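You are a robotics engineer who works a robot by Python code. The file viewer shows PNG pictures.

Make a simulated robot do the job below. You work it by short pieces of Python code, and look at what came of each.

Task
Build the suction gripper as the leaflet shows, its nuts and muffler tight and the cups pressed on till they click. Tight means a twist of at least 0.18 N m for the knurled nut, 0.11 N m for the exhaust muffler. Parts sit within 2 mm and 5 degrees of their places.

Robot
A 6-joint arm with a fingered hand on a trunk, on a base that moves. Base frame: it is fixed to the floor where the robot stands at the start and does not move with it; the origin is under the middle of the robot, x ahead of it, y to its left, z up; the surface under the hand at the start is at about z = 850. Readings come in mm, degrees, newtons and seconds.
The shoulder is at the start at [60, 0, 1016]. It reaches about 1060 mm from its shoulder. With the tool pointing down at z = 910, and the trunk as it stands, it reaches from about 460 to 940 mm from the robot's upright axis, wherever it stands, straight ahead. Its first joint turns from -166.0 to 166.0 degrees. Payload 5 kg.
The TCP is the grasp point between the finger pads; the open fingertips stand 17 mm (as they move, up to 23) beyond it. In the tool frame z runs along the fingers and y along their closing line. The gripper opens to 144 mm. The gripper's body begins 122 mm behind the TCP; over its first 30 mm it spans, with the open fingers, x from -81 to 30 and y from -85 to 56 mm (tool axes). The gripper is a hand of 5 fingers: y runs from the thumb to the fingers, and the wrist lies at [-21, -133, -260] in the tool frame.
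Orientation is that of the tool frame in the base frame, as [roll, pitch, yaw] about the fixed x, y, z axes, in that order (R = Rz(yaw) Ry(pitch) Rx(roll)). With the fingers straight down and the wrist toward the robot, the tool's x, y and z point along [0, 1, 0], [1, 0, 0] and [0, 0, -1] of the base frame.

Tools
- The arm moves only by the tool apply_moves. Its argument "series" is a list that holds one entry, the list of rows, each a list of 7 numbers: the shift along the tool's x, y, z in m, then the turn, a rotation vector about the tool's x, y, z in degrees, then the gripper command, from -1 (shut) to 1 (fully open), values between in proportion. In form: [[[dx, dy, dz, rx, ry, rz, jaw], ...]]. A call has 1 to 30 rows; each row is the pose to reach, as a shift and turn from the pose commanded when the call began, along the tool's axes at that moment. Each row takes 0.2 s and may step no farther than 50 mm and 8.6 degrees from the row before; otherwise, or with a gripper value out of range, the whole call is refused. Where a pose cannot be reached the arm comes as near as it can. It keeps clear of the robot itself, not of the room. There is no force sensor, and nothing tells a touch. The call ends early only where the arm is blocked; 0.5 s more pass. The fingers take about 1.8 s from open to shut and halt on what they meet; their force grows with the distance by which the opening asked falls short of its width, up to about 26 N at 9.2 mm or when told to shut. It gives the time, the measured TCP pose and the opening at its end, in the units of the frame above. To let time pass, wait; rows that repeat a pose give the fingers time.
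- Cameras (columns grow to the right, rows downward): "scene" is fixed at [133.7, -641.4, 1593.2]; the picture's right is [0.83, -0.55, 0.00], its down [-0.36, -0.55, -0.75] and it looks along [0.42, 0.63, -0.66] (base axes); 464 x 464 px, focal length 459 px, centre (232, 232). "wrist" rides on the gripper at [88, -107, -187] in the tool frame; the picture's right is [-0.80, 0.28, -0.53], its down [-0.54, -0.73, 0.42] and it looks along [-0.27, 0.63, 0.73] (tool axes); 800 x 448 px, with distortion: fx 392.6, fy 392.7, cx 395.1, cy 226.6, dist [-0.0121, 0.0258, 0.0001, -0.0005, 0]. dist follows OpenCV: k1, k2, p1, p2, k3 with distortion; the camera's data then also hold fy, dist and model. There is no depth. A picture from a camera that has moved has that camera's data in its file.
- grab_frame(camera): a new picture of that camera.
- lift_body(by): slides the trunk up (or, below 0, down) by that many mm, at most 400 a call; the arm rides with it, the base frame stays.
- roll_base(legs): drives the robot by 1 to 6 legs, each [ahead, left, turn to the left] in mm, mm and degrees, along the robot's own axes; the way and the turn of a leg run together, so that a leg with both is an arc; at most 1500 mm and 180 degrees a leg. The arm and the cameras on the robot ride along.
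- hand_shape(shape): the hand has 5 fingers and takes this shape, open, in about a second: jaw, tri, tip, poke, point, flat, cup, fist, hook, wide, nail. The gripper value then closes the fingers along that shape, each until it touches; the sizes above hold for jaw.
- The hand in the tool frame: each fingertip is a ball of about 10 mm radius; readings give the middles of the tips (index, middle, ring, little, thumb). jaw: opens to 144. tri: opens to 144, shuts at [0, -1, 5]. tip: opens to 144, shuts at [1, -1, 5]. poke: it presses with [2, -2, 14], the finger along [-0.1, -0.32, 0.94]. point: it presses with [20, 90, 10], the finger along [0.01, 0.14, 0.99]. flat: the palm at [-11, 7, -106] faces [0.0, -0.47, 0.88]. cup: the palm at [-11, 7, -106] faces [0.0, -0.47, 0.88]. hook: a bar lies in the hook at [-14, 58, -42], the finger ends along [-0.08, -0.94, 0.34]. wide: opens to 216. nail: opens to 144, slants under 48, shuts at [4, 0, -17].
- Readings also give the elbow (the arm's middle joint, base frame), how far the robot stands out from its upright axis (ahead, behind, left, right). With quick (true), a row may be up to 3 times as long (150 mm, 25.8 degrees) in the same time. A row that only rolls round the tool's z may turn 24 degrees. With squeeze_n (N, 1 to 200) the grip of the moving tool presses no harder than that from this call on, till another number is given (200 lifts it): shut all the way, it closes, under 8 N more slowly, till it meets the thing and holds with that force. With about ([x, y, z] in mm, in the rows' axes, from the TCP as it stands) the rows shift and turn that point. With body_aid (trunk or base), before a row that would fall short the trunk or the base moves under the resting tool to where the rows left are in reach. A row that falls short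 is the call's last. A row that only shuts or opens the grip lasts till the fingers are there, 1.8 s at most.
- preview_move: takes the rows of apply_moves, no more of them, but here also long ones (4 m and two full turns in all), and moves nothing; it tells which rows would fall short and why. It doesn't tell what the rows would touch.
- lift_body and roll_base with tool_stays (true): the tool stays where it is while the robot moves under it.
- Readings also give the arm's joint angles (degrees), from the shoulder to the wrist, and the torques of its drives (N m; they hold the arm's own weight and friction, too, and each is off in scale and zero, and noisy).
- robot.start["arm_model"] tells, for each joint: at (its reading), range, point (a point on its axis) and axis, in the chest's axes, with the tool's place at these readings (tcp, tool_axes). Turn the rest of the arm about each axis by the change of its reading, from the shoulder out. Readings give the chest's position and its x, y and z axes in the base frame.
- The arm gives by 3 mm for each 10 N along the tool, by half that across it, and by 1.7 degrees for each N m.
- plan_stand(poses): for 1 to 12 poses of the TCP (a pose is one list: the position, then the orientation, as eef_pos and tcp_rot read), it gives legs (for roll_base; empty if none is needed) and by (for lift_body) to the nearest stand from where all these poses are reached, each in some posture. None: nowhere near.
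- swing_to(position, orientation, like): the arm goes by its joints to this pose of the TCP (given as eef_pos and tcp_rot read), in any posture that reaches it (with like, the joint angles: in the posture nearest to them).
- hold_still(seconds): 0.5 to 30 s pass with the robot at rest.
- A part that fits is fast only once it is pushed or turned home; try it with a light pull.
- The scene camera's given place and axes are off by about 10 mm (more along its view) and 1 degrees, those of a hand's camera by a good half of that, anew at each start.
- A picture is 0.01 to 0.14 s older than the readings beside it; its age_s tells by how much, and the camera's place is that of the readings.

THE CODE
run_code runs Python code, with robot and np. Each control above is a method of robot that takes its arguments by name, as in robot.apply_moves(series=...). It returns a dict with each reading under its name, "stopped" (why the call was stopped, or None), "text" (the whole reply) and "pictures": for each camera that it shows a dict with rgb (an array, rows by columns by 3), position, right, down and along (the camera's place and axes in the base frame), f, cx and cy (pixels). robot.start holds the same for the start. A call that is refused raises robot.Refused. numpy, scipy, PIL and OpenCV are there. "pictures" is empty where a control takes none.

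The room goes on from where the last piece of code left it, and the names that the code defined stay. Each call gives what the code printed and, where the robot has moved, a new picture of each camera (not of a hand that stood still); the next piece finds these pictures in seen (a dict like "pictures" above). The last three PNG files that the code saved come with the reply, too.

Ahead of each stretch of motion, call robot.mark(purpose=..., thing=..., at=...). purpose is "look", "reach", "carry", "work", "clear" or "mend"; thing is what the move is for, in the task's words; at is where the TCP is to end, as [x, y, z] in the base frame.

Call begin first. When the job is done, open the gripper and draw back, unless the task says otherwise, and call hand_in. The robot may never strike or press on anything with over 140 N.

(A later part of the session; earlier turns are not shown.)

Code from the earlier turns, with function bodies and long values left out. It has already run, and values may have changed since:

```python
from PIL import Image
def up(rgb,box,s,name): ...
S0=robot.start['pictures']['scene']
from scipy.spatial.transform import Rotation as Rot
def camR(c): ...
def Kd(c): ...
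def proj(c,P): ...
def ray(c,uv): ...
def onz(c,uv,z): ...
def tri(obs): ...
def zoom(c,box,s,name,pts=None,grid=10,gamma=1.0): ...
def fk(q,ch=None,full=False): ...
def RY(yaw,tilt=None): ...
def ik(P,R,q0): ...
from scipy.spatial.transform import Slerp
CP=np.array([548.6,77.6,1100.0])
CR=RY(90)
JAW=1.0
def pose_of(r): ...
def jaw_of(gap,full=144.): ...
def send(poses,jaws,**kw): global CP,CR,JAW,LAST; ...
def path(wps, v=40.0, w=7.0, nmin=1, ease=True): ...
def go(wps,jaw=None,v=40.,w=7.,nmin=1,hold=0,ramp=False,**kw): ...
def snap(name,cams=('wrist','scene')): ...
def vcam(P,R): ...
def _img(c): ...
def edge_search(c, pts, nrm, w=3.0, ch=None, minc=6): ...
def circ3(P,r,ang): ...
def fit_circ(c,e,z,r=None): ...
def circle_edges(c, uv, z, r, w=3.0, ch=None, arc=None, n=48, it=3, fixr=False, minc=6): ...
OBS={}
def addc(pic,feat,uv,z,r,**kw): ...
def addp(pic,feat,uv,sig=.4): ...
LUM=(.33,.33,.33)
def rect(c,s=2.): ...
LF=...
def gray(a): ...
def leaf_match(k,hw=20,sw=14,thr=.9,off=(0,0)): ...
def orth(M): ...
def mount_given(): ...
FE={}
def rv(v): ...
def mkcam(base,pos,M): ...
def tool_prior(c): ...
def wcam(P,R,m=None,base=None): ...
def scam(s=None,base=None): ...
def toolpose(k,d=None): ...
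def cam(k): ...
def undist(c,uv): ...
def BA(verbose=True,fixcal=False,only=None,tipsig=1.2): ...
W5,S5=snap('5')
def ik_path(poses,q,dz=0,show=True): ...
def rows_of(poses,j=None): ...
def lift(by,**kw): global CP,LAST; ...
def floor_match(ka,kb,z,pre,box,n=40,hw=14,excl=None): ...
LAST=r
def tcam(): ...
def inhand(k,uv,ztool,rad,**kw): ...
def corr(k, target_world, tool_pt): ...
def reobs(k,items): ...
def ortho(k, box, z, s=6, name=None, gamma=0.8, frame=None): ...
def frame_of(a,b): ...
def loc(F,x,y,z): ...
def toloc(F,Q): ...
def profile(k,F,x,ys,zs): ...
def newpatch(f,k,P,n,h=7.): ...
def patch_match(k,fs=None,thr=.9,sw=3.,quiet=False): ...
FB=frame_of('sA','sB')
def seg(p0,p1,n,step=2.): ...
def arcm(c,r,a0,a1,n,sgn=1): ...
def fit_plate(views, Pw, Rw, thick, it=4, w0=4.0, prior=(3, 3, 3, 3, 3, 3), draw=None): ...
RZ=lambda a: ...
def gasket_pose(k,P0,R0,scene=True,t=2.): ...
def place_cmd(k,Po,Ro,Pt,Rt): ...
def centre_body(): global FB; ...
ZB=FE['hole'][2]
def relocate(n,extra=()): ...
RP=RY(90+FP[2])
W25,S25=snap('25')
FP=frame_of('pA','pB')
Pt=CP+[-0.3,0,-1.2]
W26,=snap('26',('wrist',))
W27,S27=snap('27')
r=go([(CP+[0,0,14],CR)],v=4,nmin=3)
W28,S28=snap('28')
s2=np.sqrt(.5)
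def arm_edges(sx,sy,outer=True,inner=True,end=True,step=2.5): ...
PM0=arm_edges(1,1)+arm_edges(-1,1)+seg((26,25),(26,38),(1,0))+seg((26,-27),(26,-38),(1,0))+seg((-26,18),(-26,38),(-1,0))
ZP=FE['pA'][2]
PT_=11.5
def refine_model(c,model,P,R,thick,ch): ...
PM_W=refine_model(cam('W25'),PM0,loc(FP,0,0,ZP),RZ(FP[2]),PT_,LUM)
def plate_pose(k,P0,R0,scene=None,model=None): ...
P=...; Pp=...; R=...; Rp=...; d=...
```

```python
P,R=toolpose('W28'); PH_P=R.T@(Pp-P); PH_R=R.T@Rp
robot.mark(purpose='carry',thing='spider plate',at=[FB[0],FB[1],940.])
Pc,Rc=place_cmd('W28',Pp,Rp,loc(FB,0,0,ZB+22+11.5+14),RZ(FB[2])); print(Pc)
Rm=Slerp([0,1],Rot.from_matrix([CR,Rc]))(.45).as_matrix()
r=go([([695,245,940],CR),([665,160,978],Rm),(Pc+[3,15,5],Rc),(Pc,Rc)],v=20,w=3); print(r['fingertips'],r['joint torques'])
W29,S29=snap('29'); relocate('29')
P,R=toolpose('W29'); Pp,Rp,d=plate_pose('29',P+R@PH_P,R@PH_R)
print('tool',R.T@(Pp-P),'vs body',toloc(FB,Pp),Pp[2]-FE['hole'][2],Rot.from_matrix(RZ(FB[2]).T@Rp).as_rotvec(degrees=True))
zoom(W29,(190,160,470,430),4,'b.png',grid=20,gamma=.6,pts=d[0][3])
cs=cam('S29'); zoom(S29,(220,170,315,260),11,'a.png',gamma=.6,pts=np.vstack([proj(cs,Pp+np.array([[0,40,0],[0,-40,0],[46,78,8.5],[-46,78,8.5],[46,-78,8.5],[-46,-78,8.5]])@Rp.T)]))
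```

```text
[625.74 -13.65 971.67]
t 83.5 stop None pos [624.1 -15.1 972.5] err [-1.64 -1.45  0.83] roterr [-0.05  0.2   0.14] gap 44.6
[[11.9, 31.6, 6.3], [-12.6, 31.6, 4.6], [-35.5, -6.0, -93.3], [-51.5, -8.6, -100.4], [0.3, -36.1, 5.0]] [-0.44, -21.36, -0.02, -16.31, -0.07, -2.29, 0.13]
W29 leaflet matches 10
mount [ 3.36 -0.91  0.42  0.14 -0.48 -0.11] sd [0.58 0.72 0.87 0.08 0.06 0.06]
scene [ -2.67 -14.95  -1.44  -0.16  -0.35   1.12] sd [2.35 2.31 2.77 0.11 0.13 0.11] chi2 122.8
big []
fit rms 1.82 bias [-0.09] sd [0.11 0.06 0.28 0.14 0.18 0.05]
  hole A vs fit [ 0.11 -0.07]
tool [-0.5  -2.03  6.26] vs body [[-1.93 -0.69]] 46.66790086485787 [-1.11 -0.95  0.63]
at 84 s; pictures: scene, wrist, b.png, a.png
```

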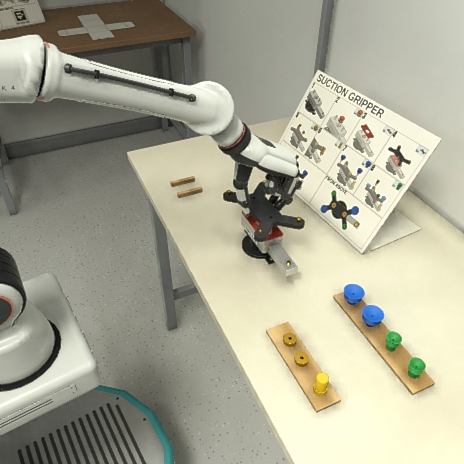

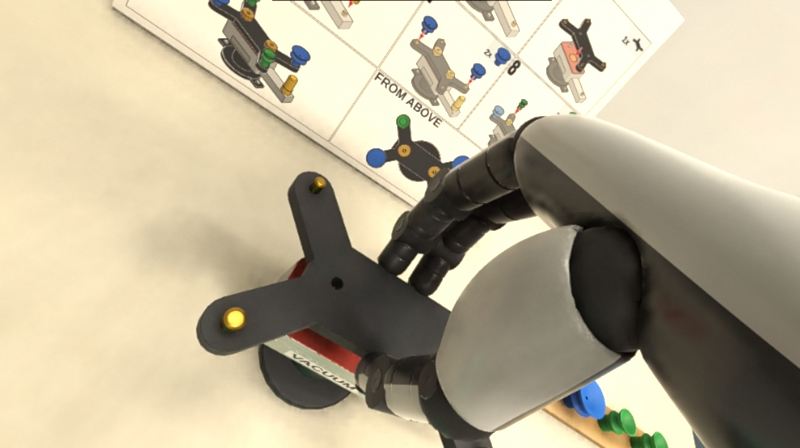

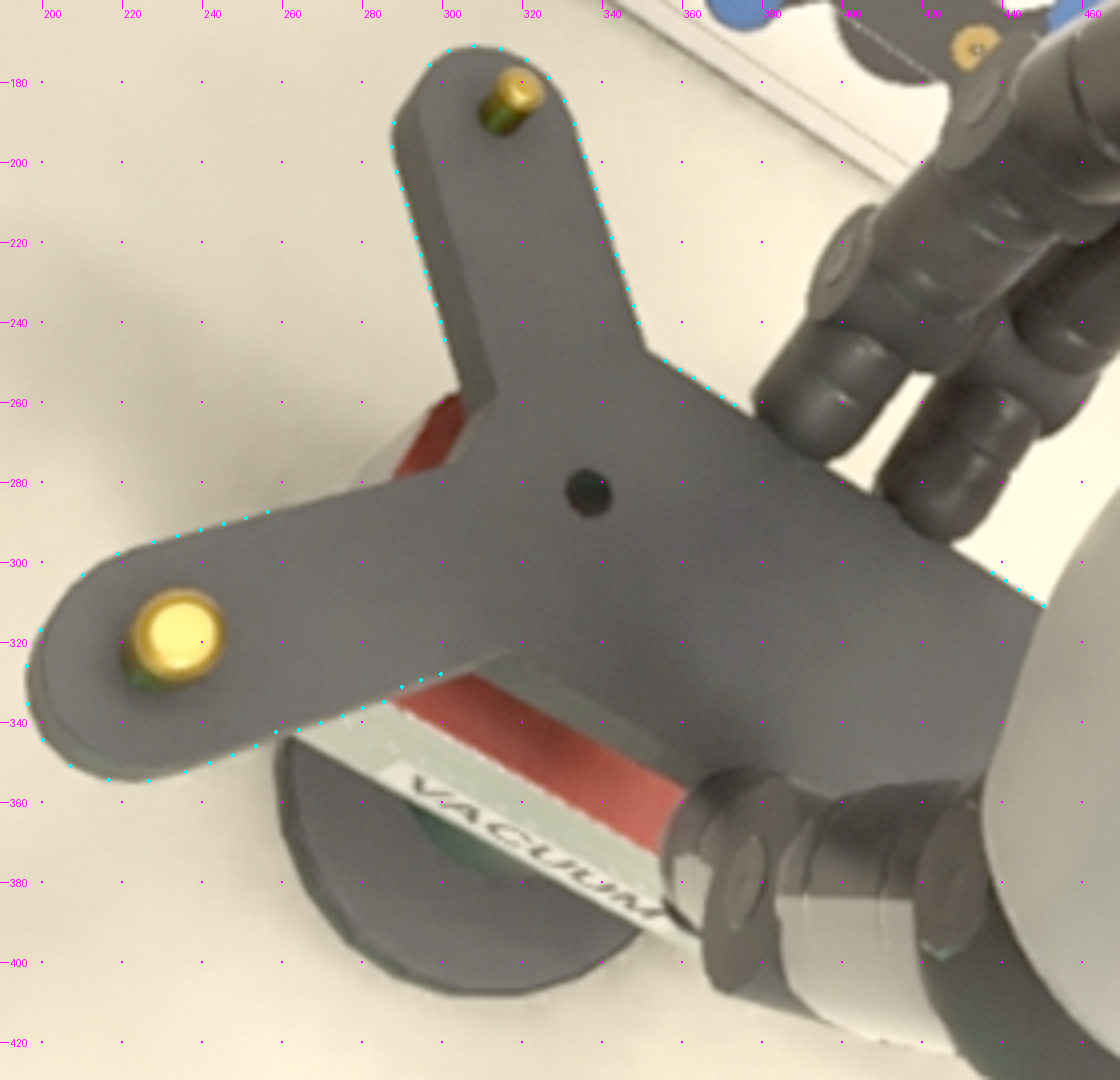

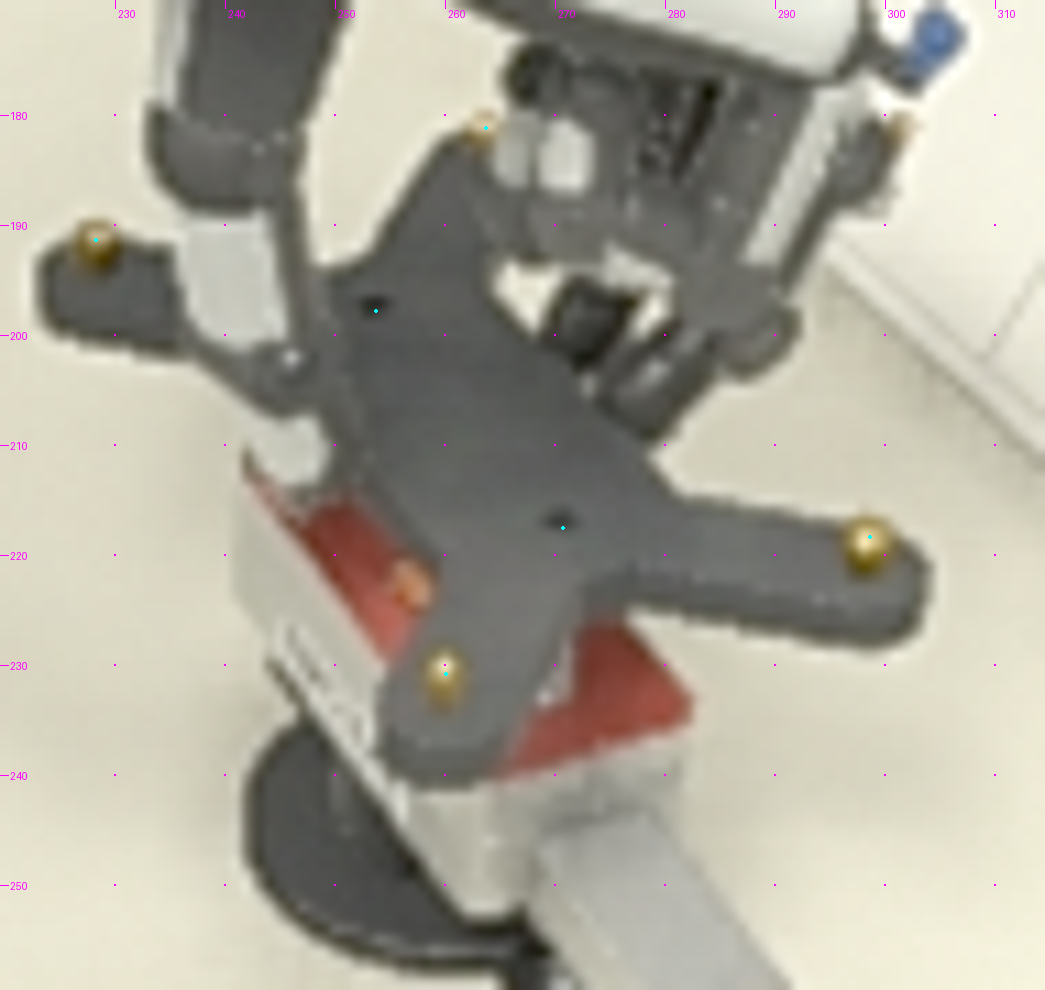

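```python
def arm_edges(sx,sy,outer=(36,2),inner=(38,2),end=(-80,80),step=2.5):
    o=[]; C=np.array([46.*sx,78.*sy]); a=np.radians(46.7); d=np.array([sx*np.sin(a),sy*np.cos(a)]); n=np.array([sx*np.cos(a),-sy*np.sin(a)]); hw=12.9
    if outer: o+=seg(C+n*hw-d*outer[0],C+n*hw-d*outer[1],n,step)
    if inner: o+=seg(C-n*hw-d*inner[0],C-n*hw-d*inner[1],-n,step)
    if end:
        a=np.degrees(np.arctan2(d[1],d[0])); o+=arcm(C,hw,a+end[0],a+end[1],9)
    return o
PM_W=refine_model(cam('W25'),arm_edges(1,1,inner=(28,2))+arm_edges(-1,1,outer=(15,2),inner=(24,2))+seg((26,26),(26,38),(1,0))+seg((26,-27),(26,-38),(1,0)),loc(FP,0,0,ZP),RZ(FP[2]),PT_,LUM)
PM_S0=arm_edges(1,-1,outer=(34,8),inner=(30,2),step=3)+arm_edges(-1,1,outer=(16,2),inner=None,end=(-20,80),step=3)+arm_edges(1,1,outer=None,inner=(34,2),end=None,step=3)+arm_edges(-1,-1,outer=None,inner=None,end=(-30,30))+seg((26,-28),(26,-38),(1,0),3)
PM_S=refine_model(cam('S23') if False else cam('S0'),PM_S0,loc(FP,0,0,ZP),RZ(FP[2]),PT_,LUM)
for sc in(None,PM_S):
    Pp,Rp,d=plate_pose('29',Pp,Rp,sc)
    print('tool',R.T@(Pp-P),'vs body',toloc(FB,Pp),Pp[2]-FE['hole'][2],Rot.from_matrix(RZ(FB[2]).T@Rp).as_rotvec(degrees=True))
zoom(S29,(220,170,315,260),11,'a.png',gamma=.6,pts=np.vstack([proj(cs,Pp+d[1][1]@Rp.T),proj(cs,Pp+np.array([[0,40,0],[0,-40,0]])@Rp.T)]))
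zoom(S0,(185,145,270,205),11,'b.png',gamma=.6,pts=proj(cam('S0'),[loc(FP,0,40,ZP),loc(FP,0,-40,ZP)]))
```

```text
offsets [-0.1 -0.2 -0.2 -0.1 -0.1 -0.1 -0.1 -0.1 -0.2 -0.1 -0.1 -0.2 -0.1  0.1  0.   0.1  0.1  0.1  0.   0.1  0.1 -0.   0.2 -0.3 -0.2 -0.  -0.1 -0.  -0.   0.   0.
 -0.1  0.2  0.   0.2  0.   0.2  0.1  0.1  0.1 -0.   0.1  0.  -0.  -0.  -0.2 -0.1 -0.  -0.1  0.   0.1  0.  -0.  -0.  -0.2 -0.2 -0.1 -0.1 -0.1 -0.2 -0.1 -0.1
 -0.2 -0.2  0.3]
offsets [-0.6 -0.6 -0.5 -0.2 -0.5 -1.1 -1.6 -1.7 -0.7 -0.8 -1.1 -1.2 -1.5 -1.9 -1.9 -1.4 -1.3 -1.5 -1.7 -1.4 -1.4 -1.1 -1.3 -1.  -0.   4.4 -0.3  0.2 -0.1 -0.9 -1.6
 -1.3 -0.9 -1.2 -1.3 -1.2 -0.8 -0.8 -1.  -0.7 -0.4 -0.3 -0.5 -0.7 -0.6 -0.3 -0.2 -0.5 -0.8 -1.2 -1.2 -1.4 -1.4 -1.4 -1.4 -1.5 -1.6 -1.5 -0.8 -0.8 -1.1]
fit rms 0.88 bias [-0.12] sd [0.11 0.06 0.29 0.14 0.2  0.05]
  hole A vs fit [ 0.09 -0.04]
tool [-0.49 -2.1   6.09] vs body [[-2.   -0.67]] 46.8432953770058 [-1.12 -0.89  0.62]
fit rms 0.78 bias [-0.21  0.02] sd [0.09 0.05 0.2  0.12 0.15 0.04]
  hole A vs fit [-0.    0.06]
tool [-0.42 -2.3   5.54] vs body [[-2.2 -0.6]] 47.39165575849893 [-1.13 -0.63  0.62]
at 84 s; pictures: a.png, b.png
```

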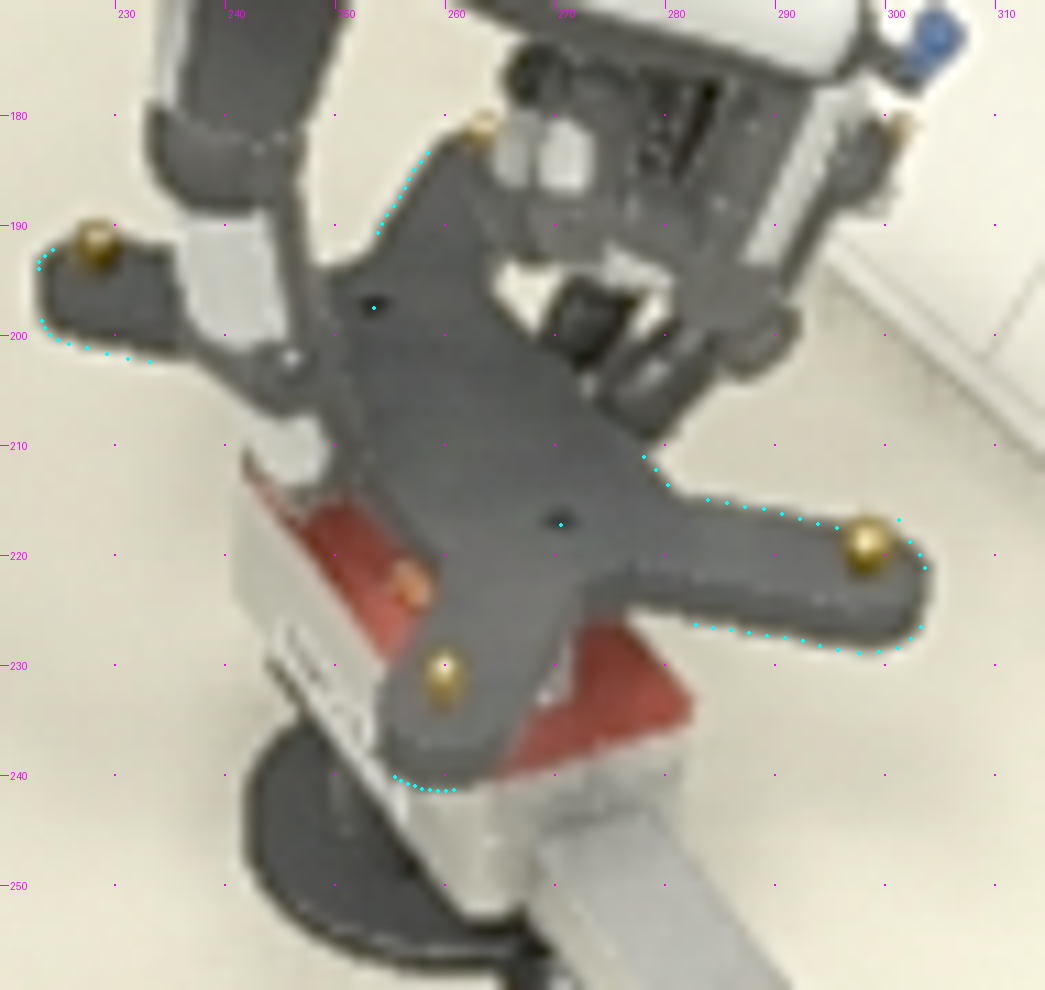

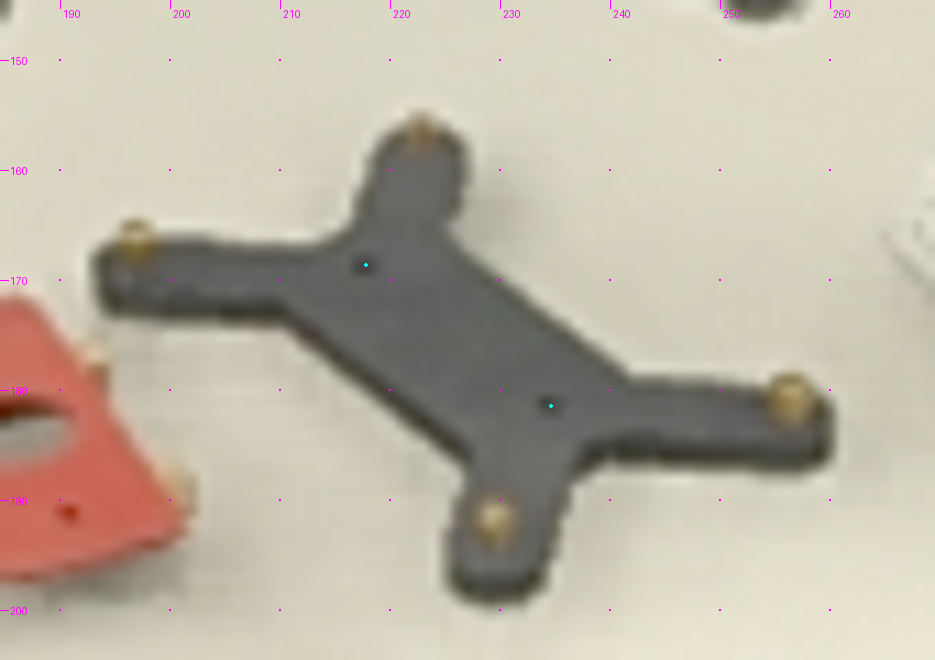

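```python
PH_P=R.T@(Pp-P); PH_R=R.T@Rp
Pc,Rc=place_cmd('W29',Pp,Rp,loc(FB,0,0,ZB+22+11.5+2.5),RZ(FB[2]))
r=go([(Pc+[0,0,4],Rc),(Pc,Rc)],v=4,w=.7); print(r['fingertips'])
W30,S30=snap('30'); relocate('30')
P,R=toolpose('W30')
for sc in(None,PM_S):
    Pp,Rp,d=plate_pose('30',P+R@PH_P,R@PH_R,sc)
    print('tool',R.T@(Pp-P),'vs body',toloc(FB,Pp),Pp[2]-FE['hole'][2],Rot.from_matrix(RZ(FB[2]).T@Rp).as_rotvec(degrees=True))
cs=cam('S30'); zoom(S30,(220,175,315,265),11,'a.png',gamma=.6,pts=np.vstack([proj(cs,Pp+d[1][1]@Rp.T),proj(cs,Pp+np.array([[0,40,0],[0,-40,0]])@Rp.T)]))
```

```text
t 84.7 stop None pos [628.3 -14.8 961.4] err [ 0.26 -1.3   1.03] roterr [0.13 0.25 0.27] gap 44.6
[[12.7, 31.2, 5.6], [-12.1, 31.7, 4.8], [-35.5, -6.0, -93.3], [-51.5, -8.6, -100.4], [0.3, -36.1, 5.0]]
W30 leaflet matches 11
mount [ 3.25 -0.87  0.51  0.14 -0.47 -0.13] sd [0.58 0.72 0.87 0.08 0.06 0.06]
scene [ -2.41 -15.3   -1.4   -0.16  -0.35   1.13] sd [2.35 2.31 2.77 0.11 0.13 0.11] chi2 143.9
big [(('W30', 'L_g3'), 3.3)]
fit rms 0.62 bias [-0.12] sd [0.11 0.05 0.29 0.14 0.2  0.04]
  hole A vs fit [ 0.07 -0.02]
tool [-0.57 -2.04  6.21] vs body [[1.39 1.19]] 35.65175027899818 [ 0.25 -0.18  0.08]
fit rms 0.59 bias [-0.15  0.04] sd [0.08 0.04 0.19 0.12 0.15 0.04]
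  hole A vs fit [0.02 0.03]
tool [-0.54 -2.12  5.98] vs body [[1.32 1.21]] 35.87911843198958 [ 0.28 -0.04  0.09]
at 85 s; pictures: scene, wrist, a.png
```

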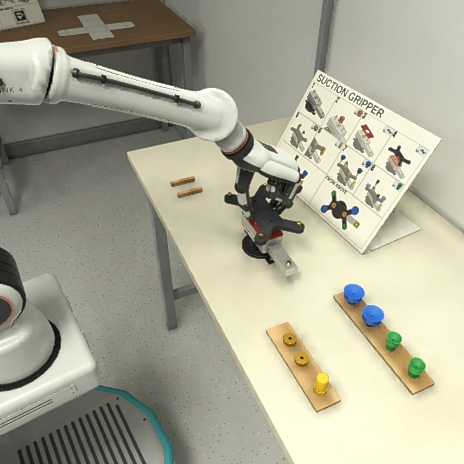

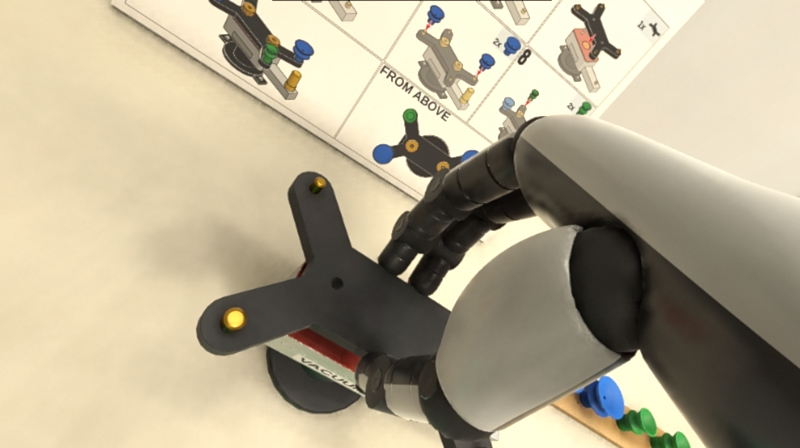

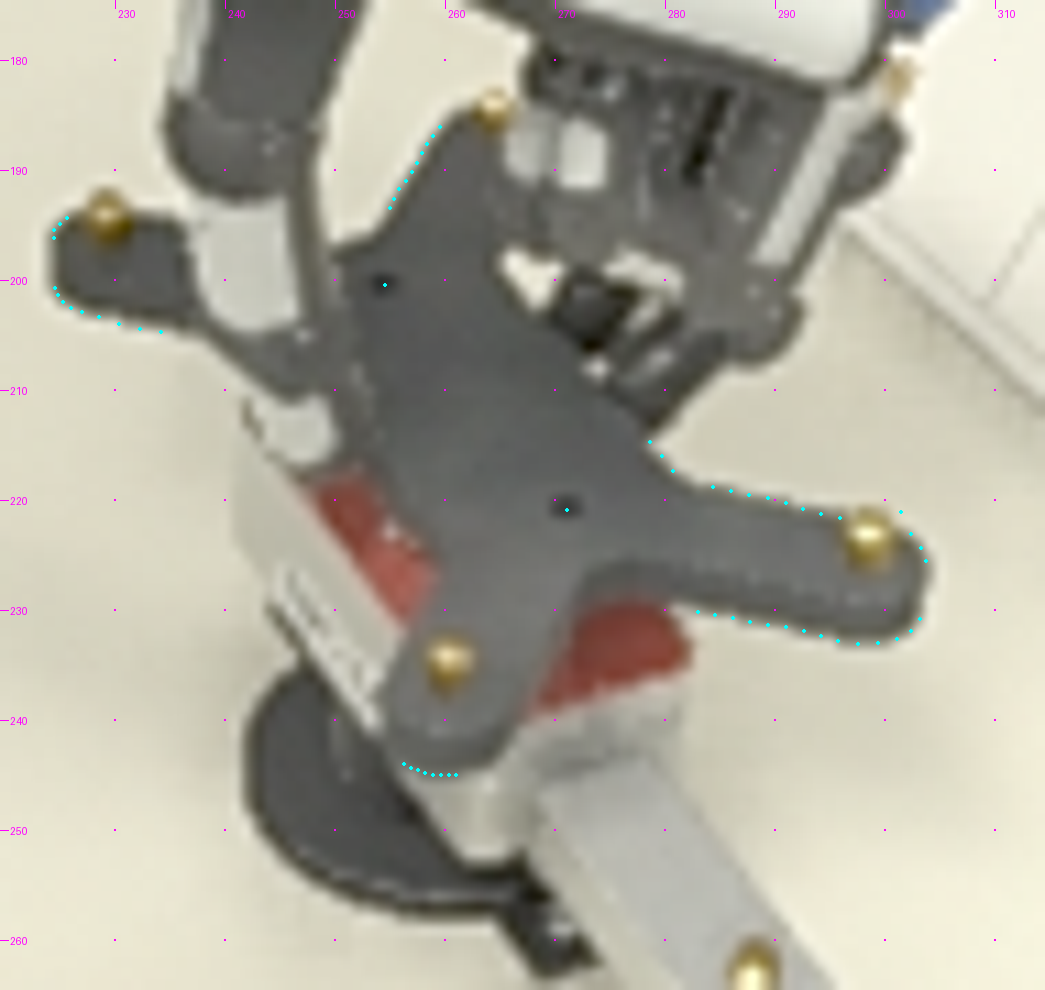

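```python
OBS.pop(('W30','L_g3'),None)
def plate_step(n,zt,v=2,rot=True):
    global Pp,Rp,PH_P,PH_R
    k0=LASTK[0]; P,R=toolpose(k0); PH_P=R.T@(Pp-P); PH_R=R.T@Rp
    Pc,Rc=place_cmd(k0,Pp,Rp,loc(FB,0,0,FE['hole'][2]+zt),RZ(FB[2]) if rot else Rp); print('move',Pc-CP)
    r=go([(Pc,Rc)],v=v,w=.7,nmin=2); print(r['fingertips'],r['joint torques'])
    snap(n); relocate(n); LASTK[0]='W'+n; P,R=toolpose('W'+n)
    Pp,Rp,d=plate_pose(n,P+R@PH_P,R@PH_R,PM_S)
    print('tool',R.T@(Pp-P),'vs body',toloc(FB,Pp),Pp[2]-FE['hole'][2],Rot.from_matrix(RZ(FB[2]).T@Rp).as_rotvec(degrees=True))
LASTK=['W30']
plate_step('31',34.8,rot=False)
```

```text
move [-1.47 -1.01 -1.08]
t 85.5 stop None pos [624.4 -15.6 960.7] err [-2.17 -1.09  1.41] roterr [0.12 0.15 0.16] gap 44.6
[[12.2, 31.3, 5.4], [-12.1, 31.7, 4.8], [-35.5, -6.0, -93.3], [-51.5, -8.6, -100.4], [0.3, -36.1, 5.0]] [-0.65, -21.84, -0.47, -16.03, -0.3, -2.03, 0.16]
W31 leaflet matches 10
mount [ 3.27 -0.87  0.47  0.14 -0.47 -0.12] sd [0.57 0.71 0.87 0.08 0.05 0.05]
scene [ -2.5  -15.12  -1.51  -0.16  -0.34   1.12] sd [2.34 2.3  2.76 0.11 0.13 0.11] chi2 136.0
big []
fit rms 0.61 bias [-0.14  0.02] sd [0.08 0.04 0.2  0.11 0.15 0.04]
  hole A vs fit [-0.01  0.  ]
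tool [-0.53 -2.12  6.01] vs body [[-0.49 -0.13]] 35.04957576753668 [ 0.32 -0.14  0.1 ]
at 86 s; pictures: scene, wrist
```

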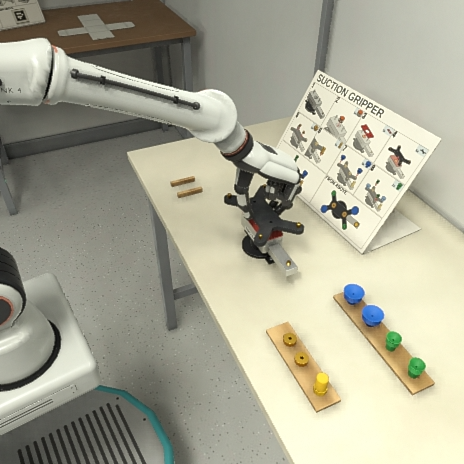

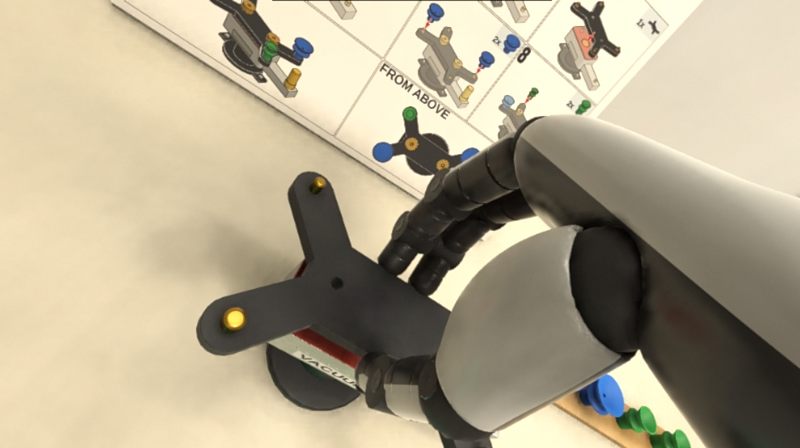

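```python
Pc=CP+[0.3,0.05,-8]
r=go([(Pc,CR)],v=2); print(r['fingertips'],r['joint torques'])
snap('32'); relocate('32'); LASTK[0]='W32'; P,R=toolpose('W32')
Pp,Rp,d=plate_pose('32',P+R@PH_P,R@PH_R,PM_S)
print('tool',R.T@(Pp-P),'vs body',toloc(FB,Pp),Pp[2]-FE['hole'][2],Rot.from_matrix(RZ(FB[2]).T@Rp).as_rotvec(degrees=True))
```

```text
t 86.9 stop None pos [625.7 -14.8 953. ] err [-1.17 -0.34  1.71] roterr [0.13 0.25 0.27] gap 44.6
[[13.1, 32.8, 6.2], [-12.1, 31.7, 4.8], [-35.5, -6.0, -93.3], [-51.5, -8.6, -100.4], [1.6, -36.7, 4.2]] [0.16, -21.5, -0.21, -16.71, -0.16, -2.19, 0.15]
W32 leaflet matches 10
mount [ 3.23 -0.84  0.51  0.14 -0.46 -0.13] sd [0.57 0.71 0.87 0.08 0.05 0.05]
scene [ -2.36 -15.1   -1.68  -0.15  -0.35   1.13] sd [2.33 2.29 2.76 0.11 0.13 0.11] chi2 138.2
big []
fit rms 0.64 bias [-0.15  0.05] sd [0.09 0.04 0.21 0.12 0.15 0.04]
  hole A vs fit [-0.09  0.06]
tool [ 0.02 -2.16  6.08] vs body [[-0.19  0.46]] 26.760562052461182 [ 0.3  -0.19 -0.66]
at 87 s; pictures: scene, wrist
```

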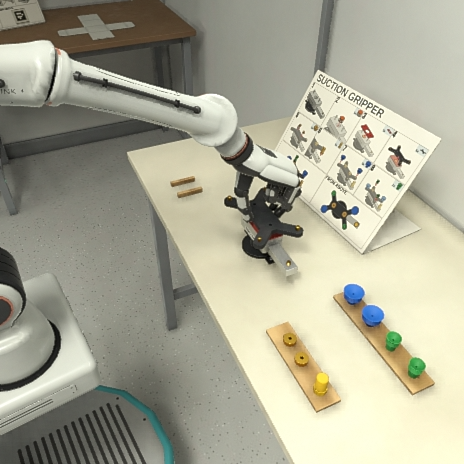

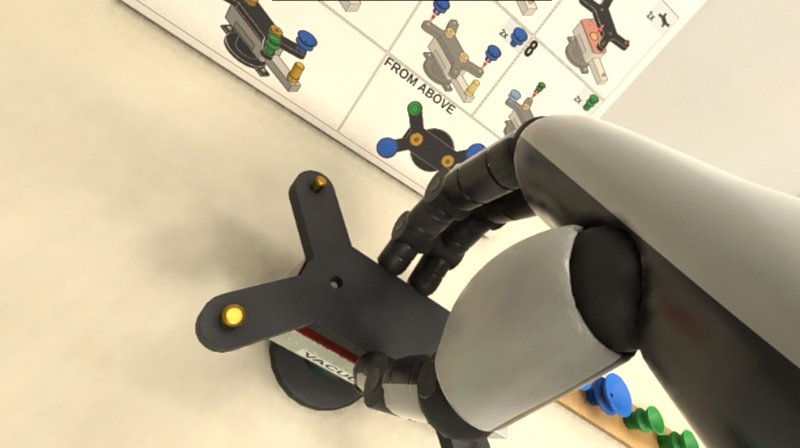

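```python
r=go([(CP+[0,-0.2,-14.2],CR)],v=3.5); print(r['fingertips'],r['joint torques'])
robot.mark(purpose='clear',thing='spider plate',at=[float(CP[0]),float(CP[1]),985.])
r=send([(CP,CR)],[jaw_of(64)]); print(r['fingertips'])
W33,S33=snap('33'); relocate('33'); P,R=toolpose('W33')
Pp,Rp,d=plate_pose('33',loc(FB,0,0,ZB+13.5),RZ(FB[2]),PM_S)
print('tool',R.T@(Pp-P),'vs body',toloc(FB,Pp),Pp[2]-FE['hole'][2],Rot.from_matrix(RZ(FB[2]).T@Rp).as_rotvec(degrees=True))
zoom(W33,(270,220,470,430),5,'b.png',grid=20,gamma=.6); zoom(S33,(220,180,315,280),10,'a.png',gamma=.6)
```

```text
t 88.4 stop None pos [625.7 -16.3 947.1] err [-1.17 -1.64 10.01] roterr [ 0.26 -0.27 -0.04] gap 36.5
[[12.0, 25.0, 4.9], [-12.4, 26.8, 4.1], [-34.9, -6.3, -92.7], [-53.2, -7.4, -99.8], [-0.9, -25.8, 3.1]] [-1.01, -10.76, -0.11, -8.34, -0.3, -0.75, -0.33]
t 89.5 stop None pos [625.6 -16.1 937.4] err [-1.27 -1.44  0.31] roterr [0.2  0.04 0.36] gap 63.7
[[12.9, 42.1, 6.1], [-12.5, 41.9, 6.1], [-34.6, -10.4, -79.1], [-52.0, -12.0, -88.8], [-0.5, -43.8, 3.2]]
W33 leaflet matches 10
mount [ 3.23 -0.87  0.49  0.14 -0.46 -0.13] sd [0.57 0.71 0.86 0.08 0.05 0.05]
scene [ -2.37 -15.22  -1.7   -0.15  -0.34   1.13] sd [2.33 2.28 2.75 0.11 0.13 0.11] chi2 946.2
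big [(('W33', 'L_4'), 28.3)]
fit rms 0.53 bias [-0.16  0.04] sd [0.09 0.04 0.22 0.12 0.16 0.04]
  hole A vs fit [-0.61  0.41]
tool [-0.03 -2.11  3.05] vs body [[-0.39  0.33]] 15.052471673412128 [ 0.12 -0.02  0.18]
at 90 s; pictures: scene, wrist, b.png, a.png
```

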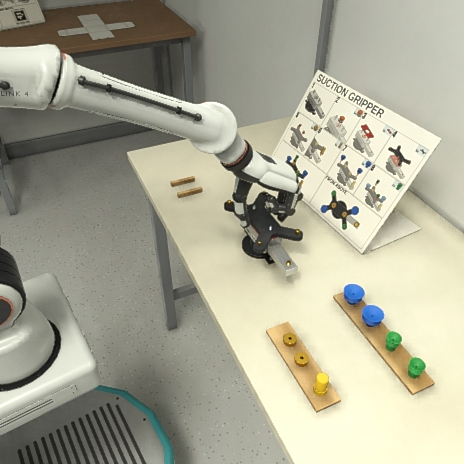

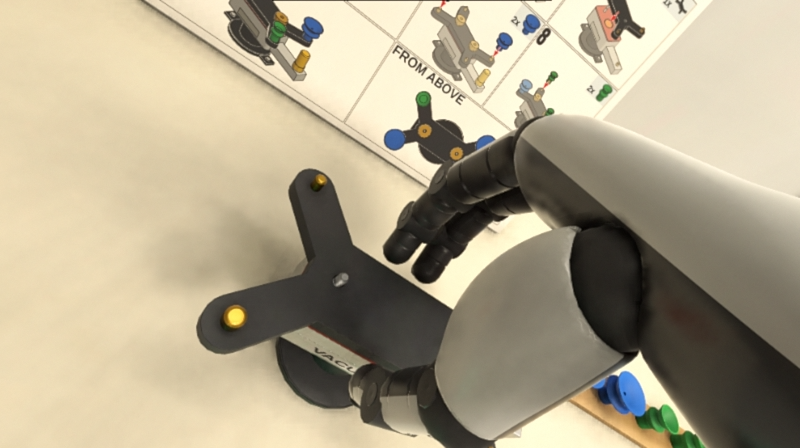

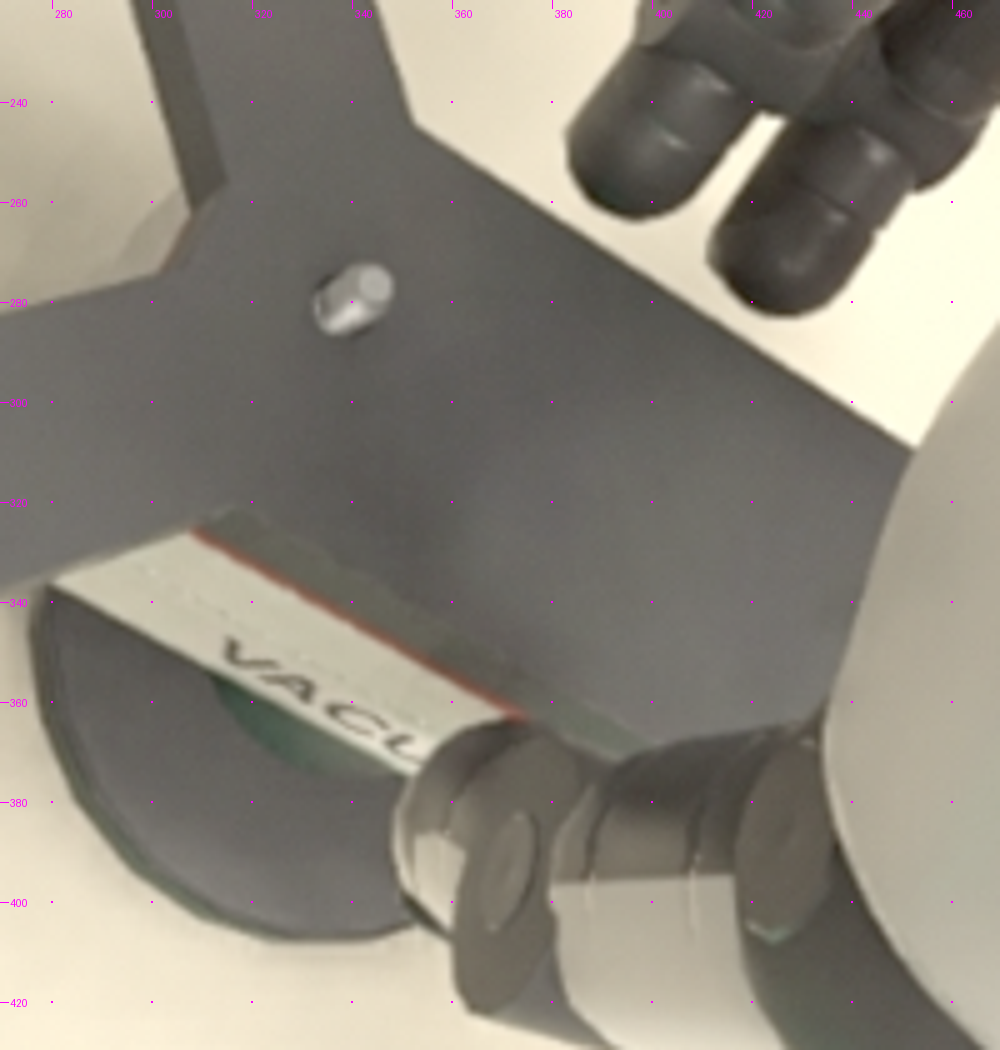

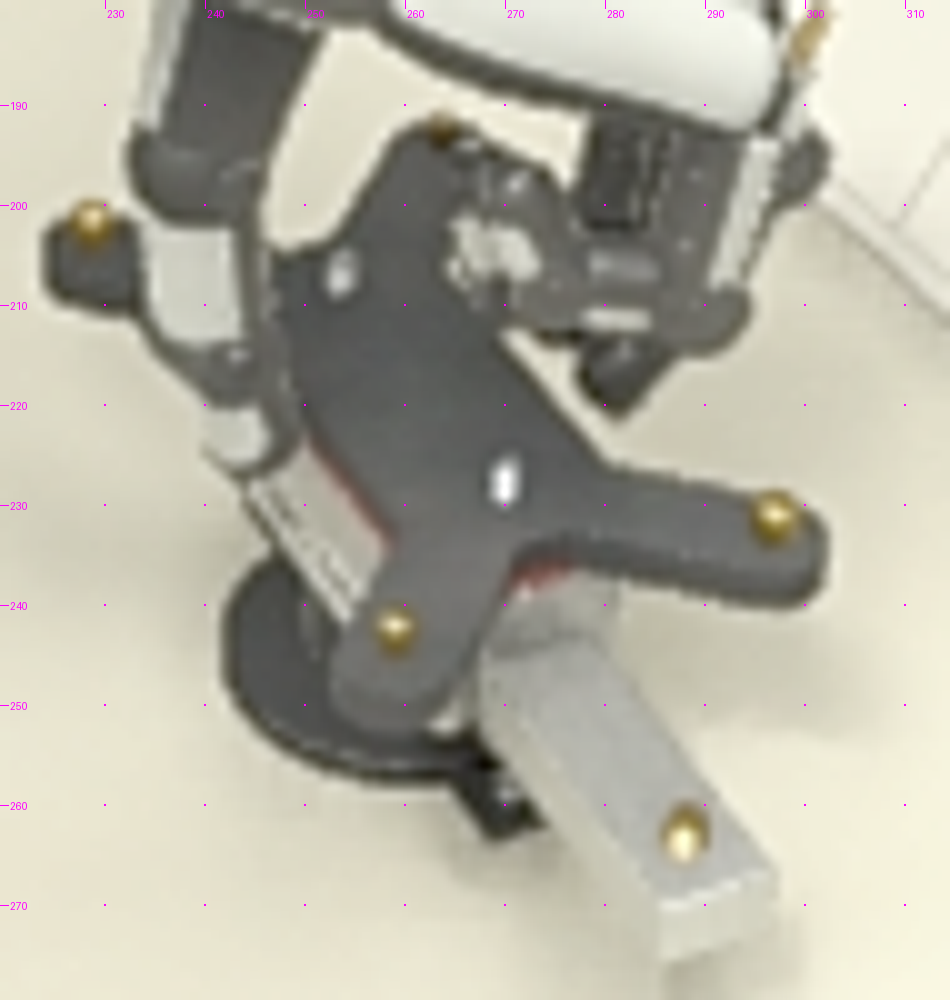

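```python
OBS.pop(('W33','L_4'),None)
for k in list(OBS):
    if k[1]=='L_4' and k[0] not in('W2','S0','W3','W4'): del OBS[k]
LF.pop('L_4',None)
PL=(Pp.copy(),Rp.copy())
cs=cam('S33')
for k,uv,z in [('nut1',(289.5,337.8),872),('nut2',(301.3,357.3),872),('muf',(322,377.5),900),('b1',(353.8,291),890),('b2',(372.5,313),890),('g1',(393.7,337.3),890),('g2',(417,364),890),('exh',(288,264.5),908)]:
    print(k,onz(cs,uv,z)[0],onz(cs,uv,z+10)[0])
print('board',onz(cs,[(265.7,329.7),(287.7,321),(340.3,399.3),(316,410.5)],855))
print('board2',onz(cs,[(332.7,295.3),(434.5,382),(412,393)],855))
q=np.array(LAST['joint angles'])
for yaw in(60,90,110,130,150): print(yaw,end=' '); ik_path([([505,-270,880],RY(yaw))],q)
for yaw in(90,130):
    c=wcam(np.array([510,-262,950.]),RY(yaw)); print(yaw,proj(c,[[505,-270,872],[497,-315,872],[487,-375,895],[605,-142,910],FE['sB'][:3]+[0,0,22]]).round(0).tolist())
zoom(S33,(275,325,335,402),14,'a.png',gamma=1.3); zoom(W5,(480,-0,620,140),7,'b.png'); zoom(W28,(560,80,740,170),7,'c.png')
```

```text
nut1 [ 508.07 -275.36  872.  ] [ 502.83 -280.66  882.  ]
nut2 [ 499.89 -320.74  872.  ] [ 494.77 -325.4   882.  ]
muf [ 490.09 -383.32  900.  ] [ 484.9  -387.28  910.  ]
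b1 [ 680.1  -263.64  890.  ] [ 672.28 -269.24  900.  ]
b2 [ 670.84 -324.77  890.  ] [ 663.15 -329.5   900.  ]
g1 [ 662.41 -386.66  890.  ] [ 654.84 -390.51  900.  ]
g2 [ 654.04 -448.17  890.  ] [ 646.58 -451.14  900.  ]
exh [ 600.94 -145.58  908.  ] [ 594.07 -153.06  918.  ]
board [[ 489.18 -226.2   855.  ]
 [ 538.9  -232.3   855.  ]
 [ 512.37 -414.54  855.  ]
 [ 463.57 -407.81  855.  ]]
board2 [[ 661.09 -229.15  855.  ]
 [ 677.38 -479.49  855.  ]
 [ 626.59 -472.63  855.  ]]
60 [ 505 -270  880] [ 35.   1.   0. 128.   8.  17. -20.] 0.0 elbow [  97.  -26. 1368.] wrist [ 379. -222. 1140.]
90 [ 505 -270  880] [ 43.   7.   0. 121.  39.  38. -91.] 0.0 elbow [ 118.  -54. 1362.] wrist [ 372. -291. 1140.]
110 [ 505 -270  880] [  46.   13.    0.  114.   33.   56. -112.] 0.0 elbow [ 140.  -82. 1352.] wrist [ 387. -336. 1140.]
130 [ 505 -270  880] [  46.   19.    0.  105.   23.   72. -130.] 0.0 elbow [ 166. -110. 1336.] wrist [ 417. -372. 1140.]
150 [ 505 -270  880] [  45.   26.    0.   95.   11.   88. -146.] 0.0 elbow [ 194. -133. 1317.] wrist [ 457. -396. 1140.]
90 [[347.0, 351.0], [393.0, 388.0], [471.0, 434.0], [275.0, 132.0], [180.0, 6.0]]
130 [[339.0, 352.0], [356.0, 420.0], [401.0, 527.0], [394.0, 158.0], [383.0, 55.0]]
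at 90 s; pictures: a.png, b.png, c.png
```

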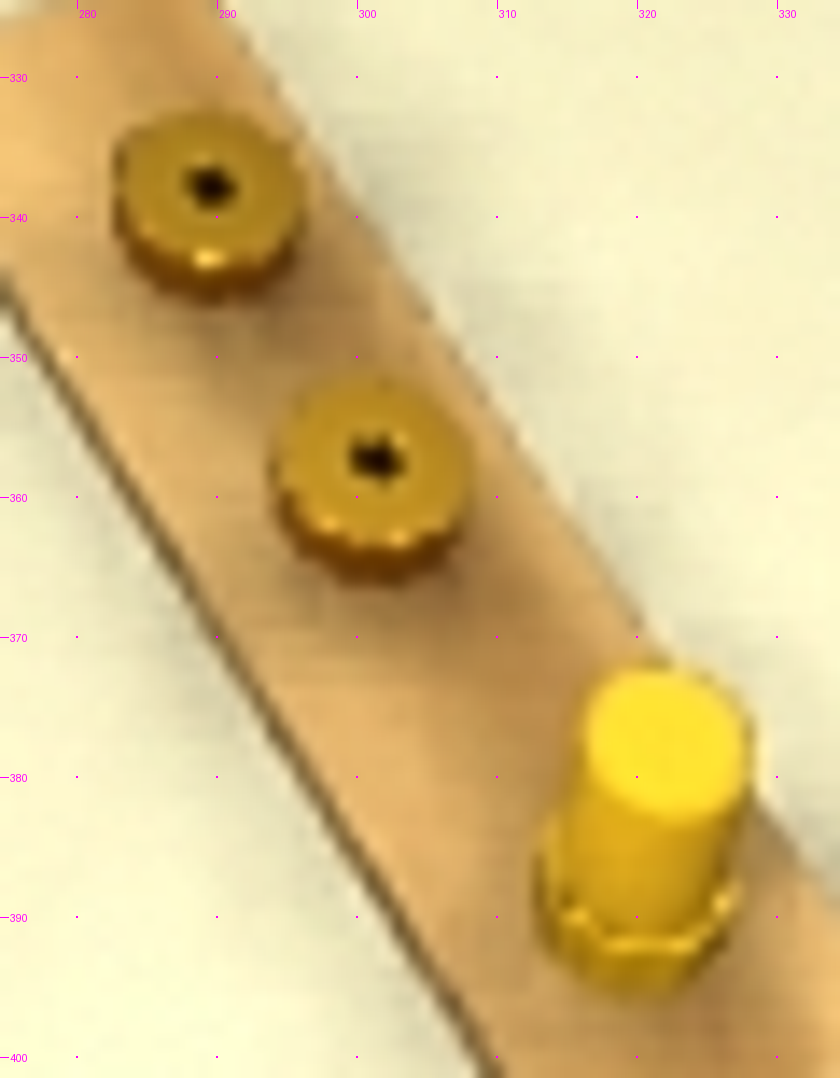

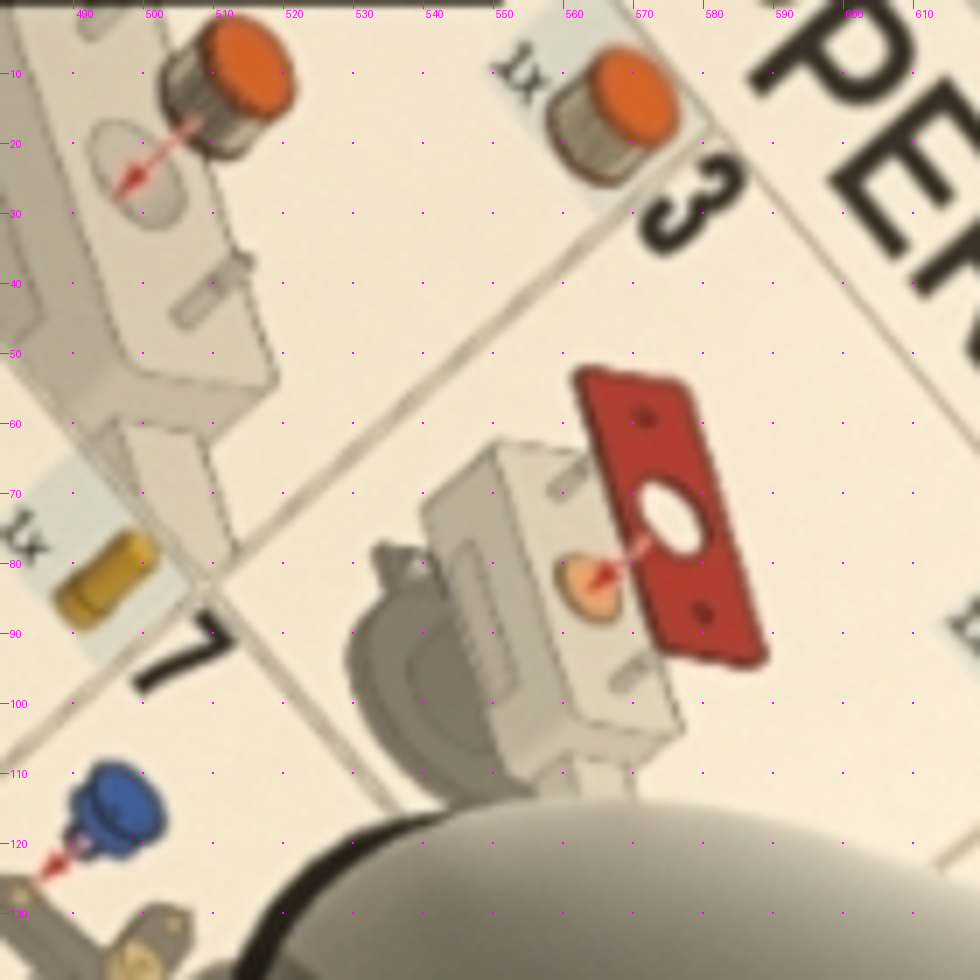

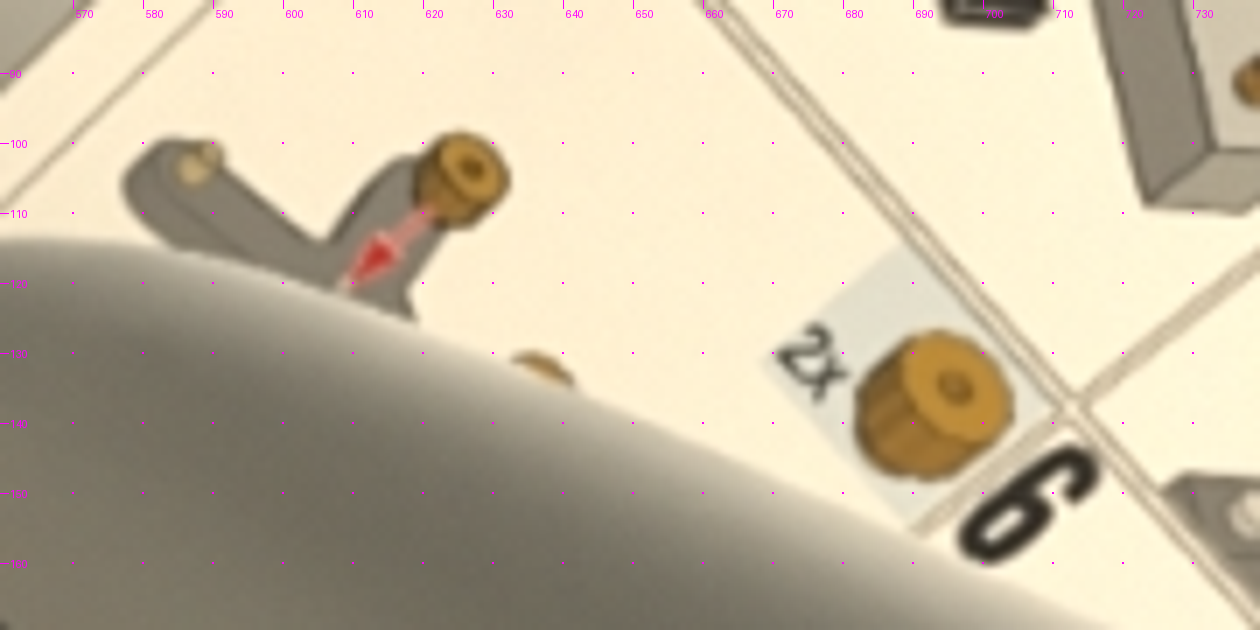

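```python
robot.mark(purpose='reach',thing='knurled nut',at=[508.,-275.,875.])
r=go([(CP+[0,0,45],CR),([600,-80,990],RY(86)),([565,-175,975],RY(95))],jaw=jaw_of(56),v=38)
W34,S34=snap('34')
r=go([([520,-262,950],RY(104)),([509,-274,925],RY(105))],jaw=jaw_of(50),v=30)
W35,S35=snap('35')
Image.fromarray(W34['rgb']).save('a.png')
zoom(W35,(290,280,420,420),7,'b.png',gamma=.9)
```

```text
t 91.6 stop None pos [ 563.6 -176.9  976.2] err [-1.4 -1.9  1.2] roterr [ 0.02 -0.2  -0.1 ] gap 54.7
t 93.3 stop None pos [ 507.4 -276.8  927.3] err [-1.6 -2.8  2.3] roterr [ 0.05  0.22 -0.2 ] gap 49.9
at 93 s; pictures: scene, wrist, a.png, b.png
```

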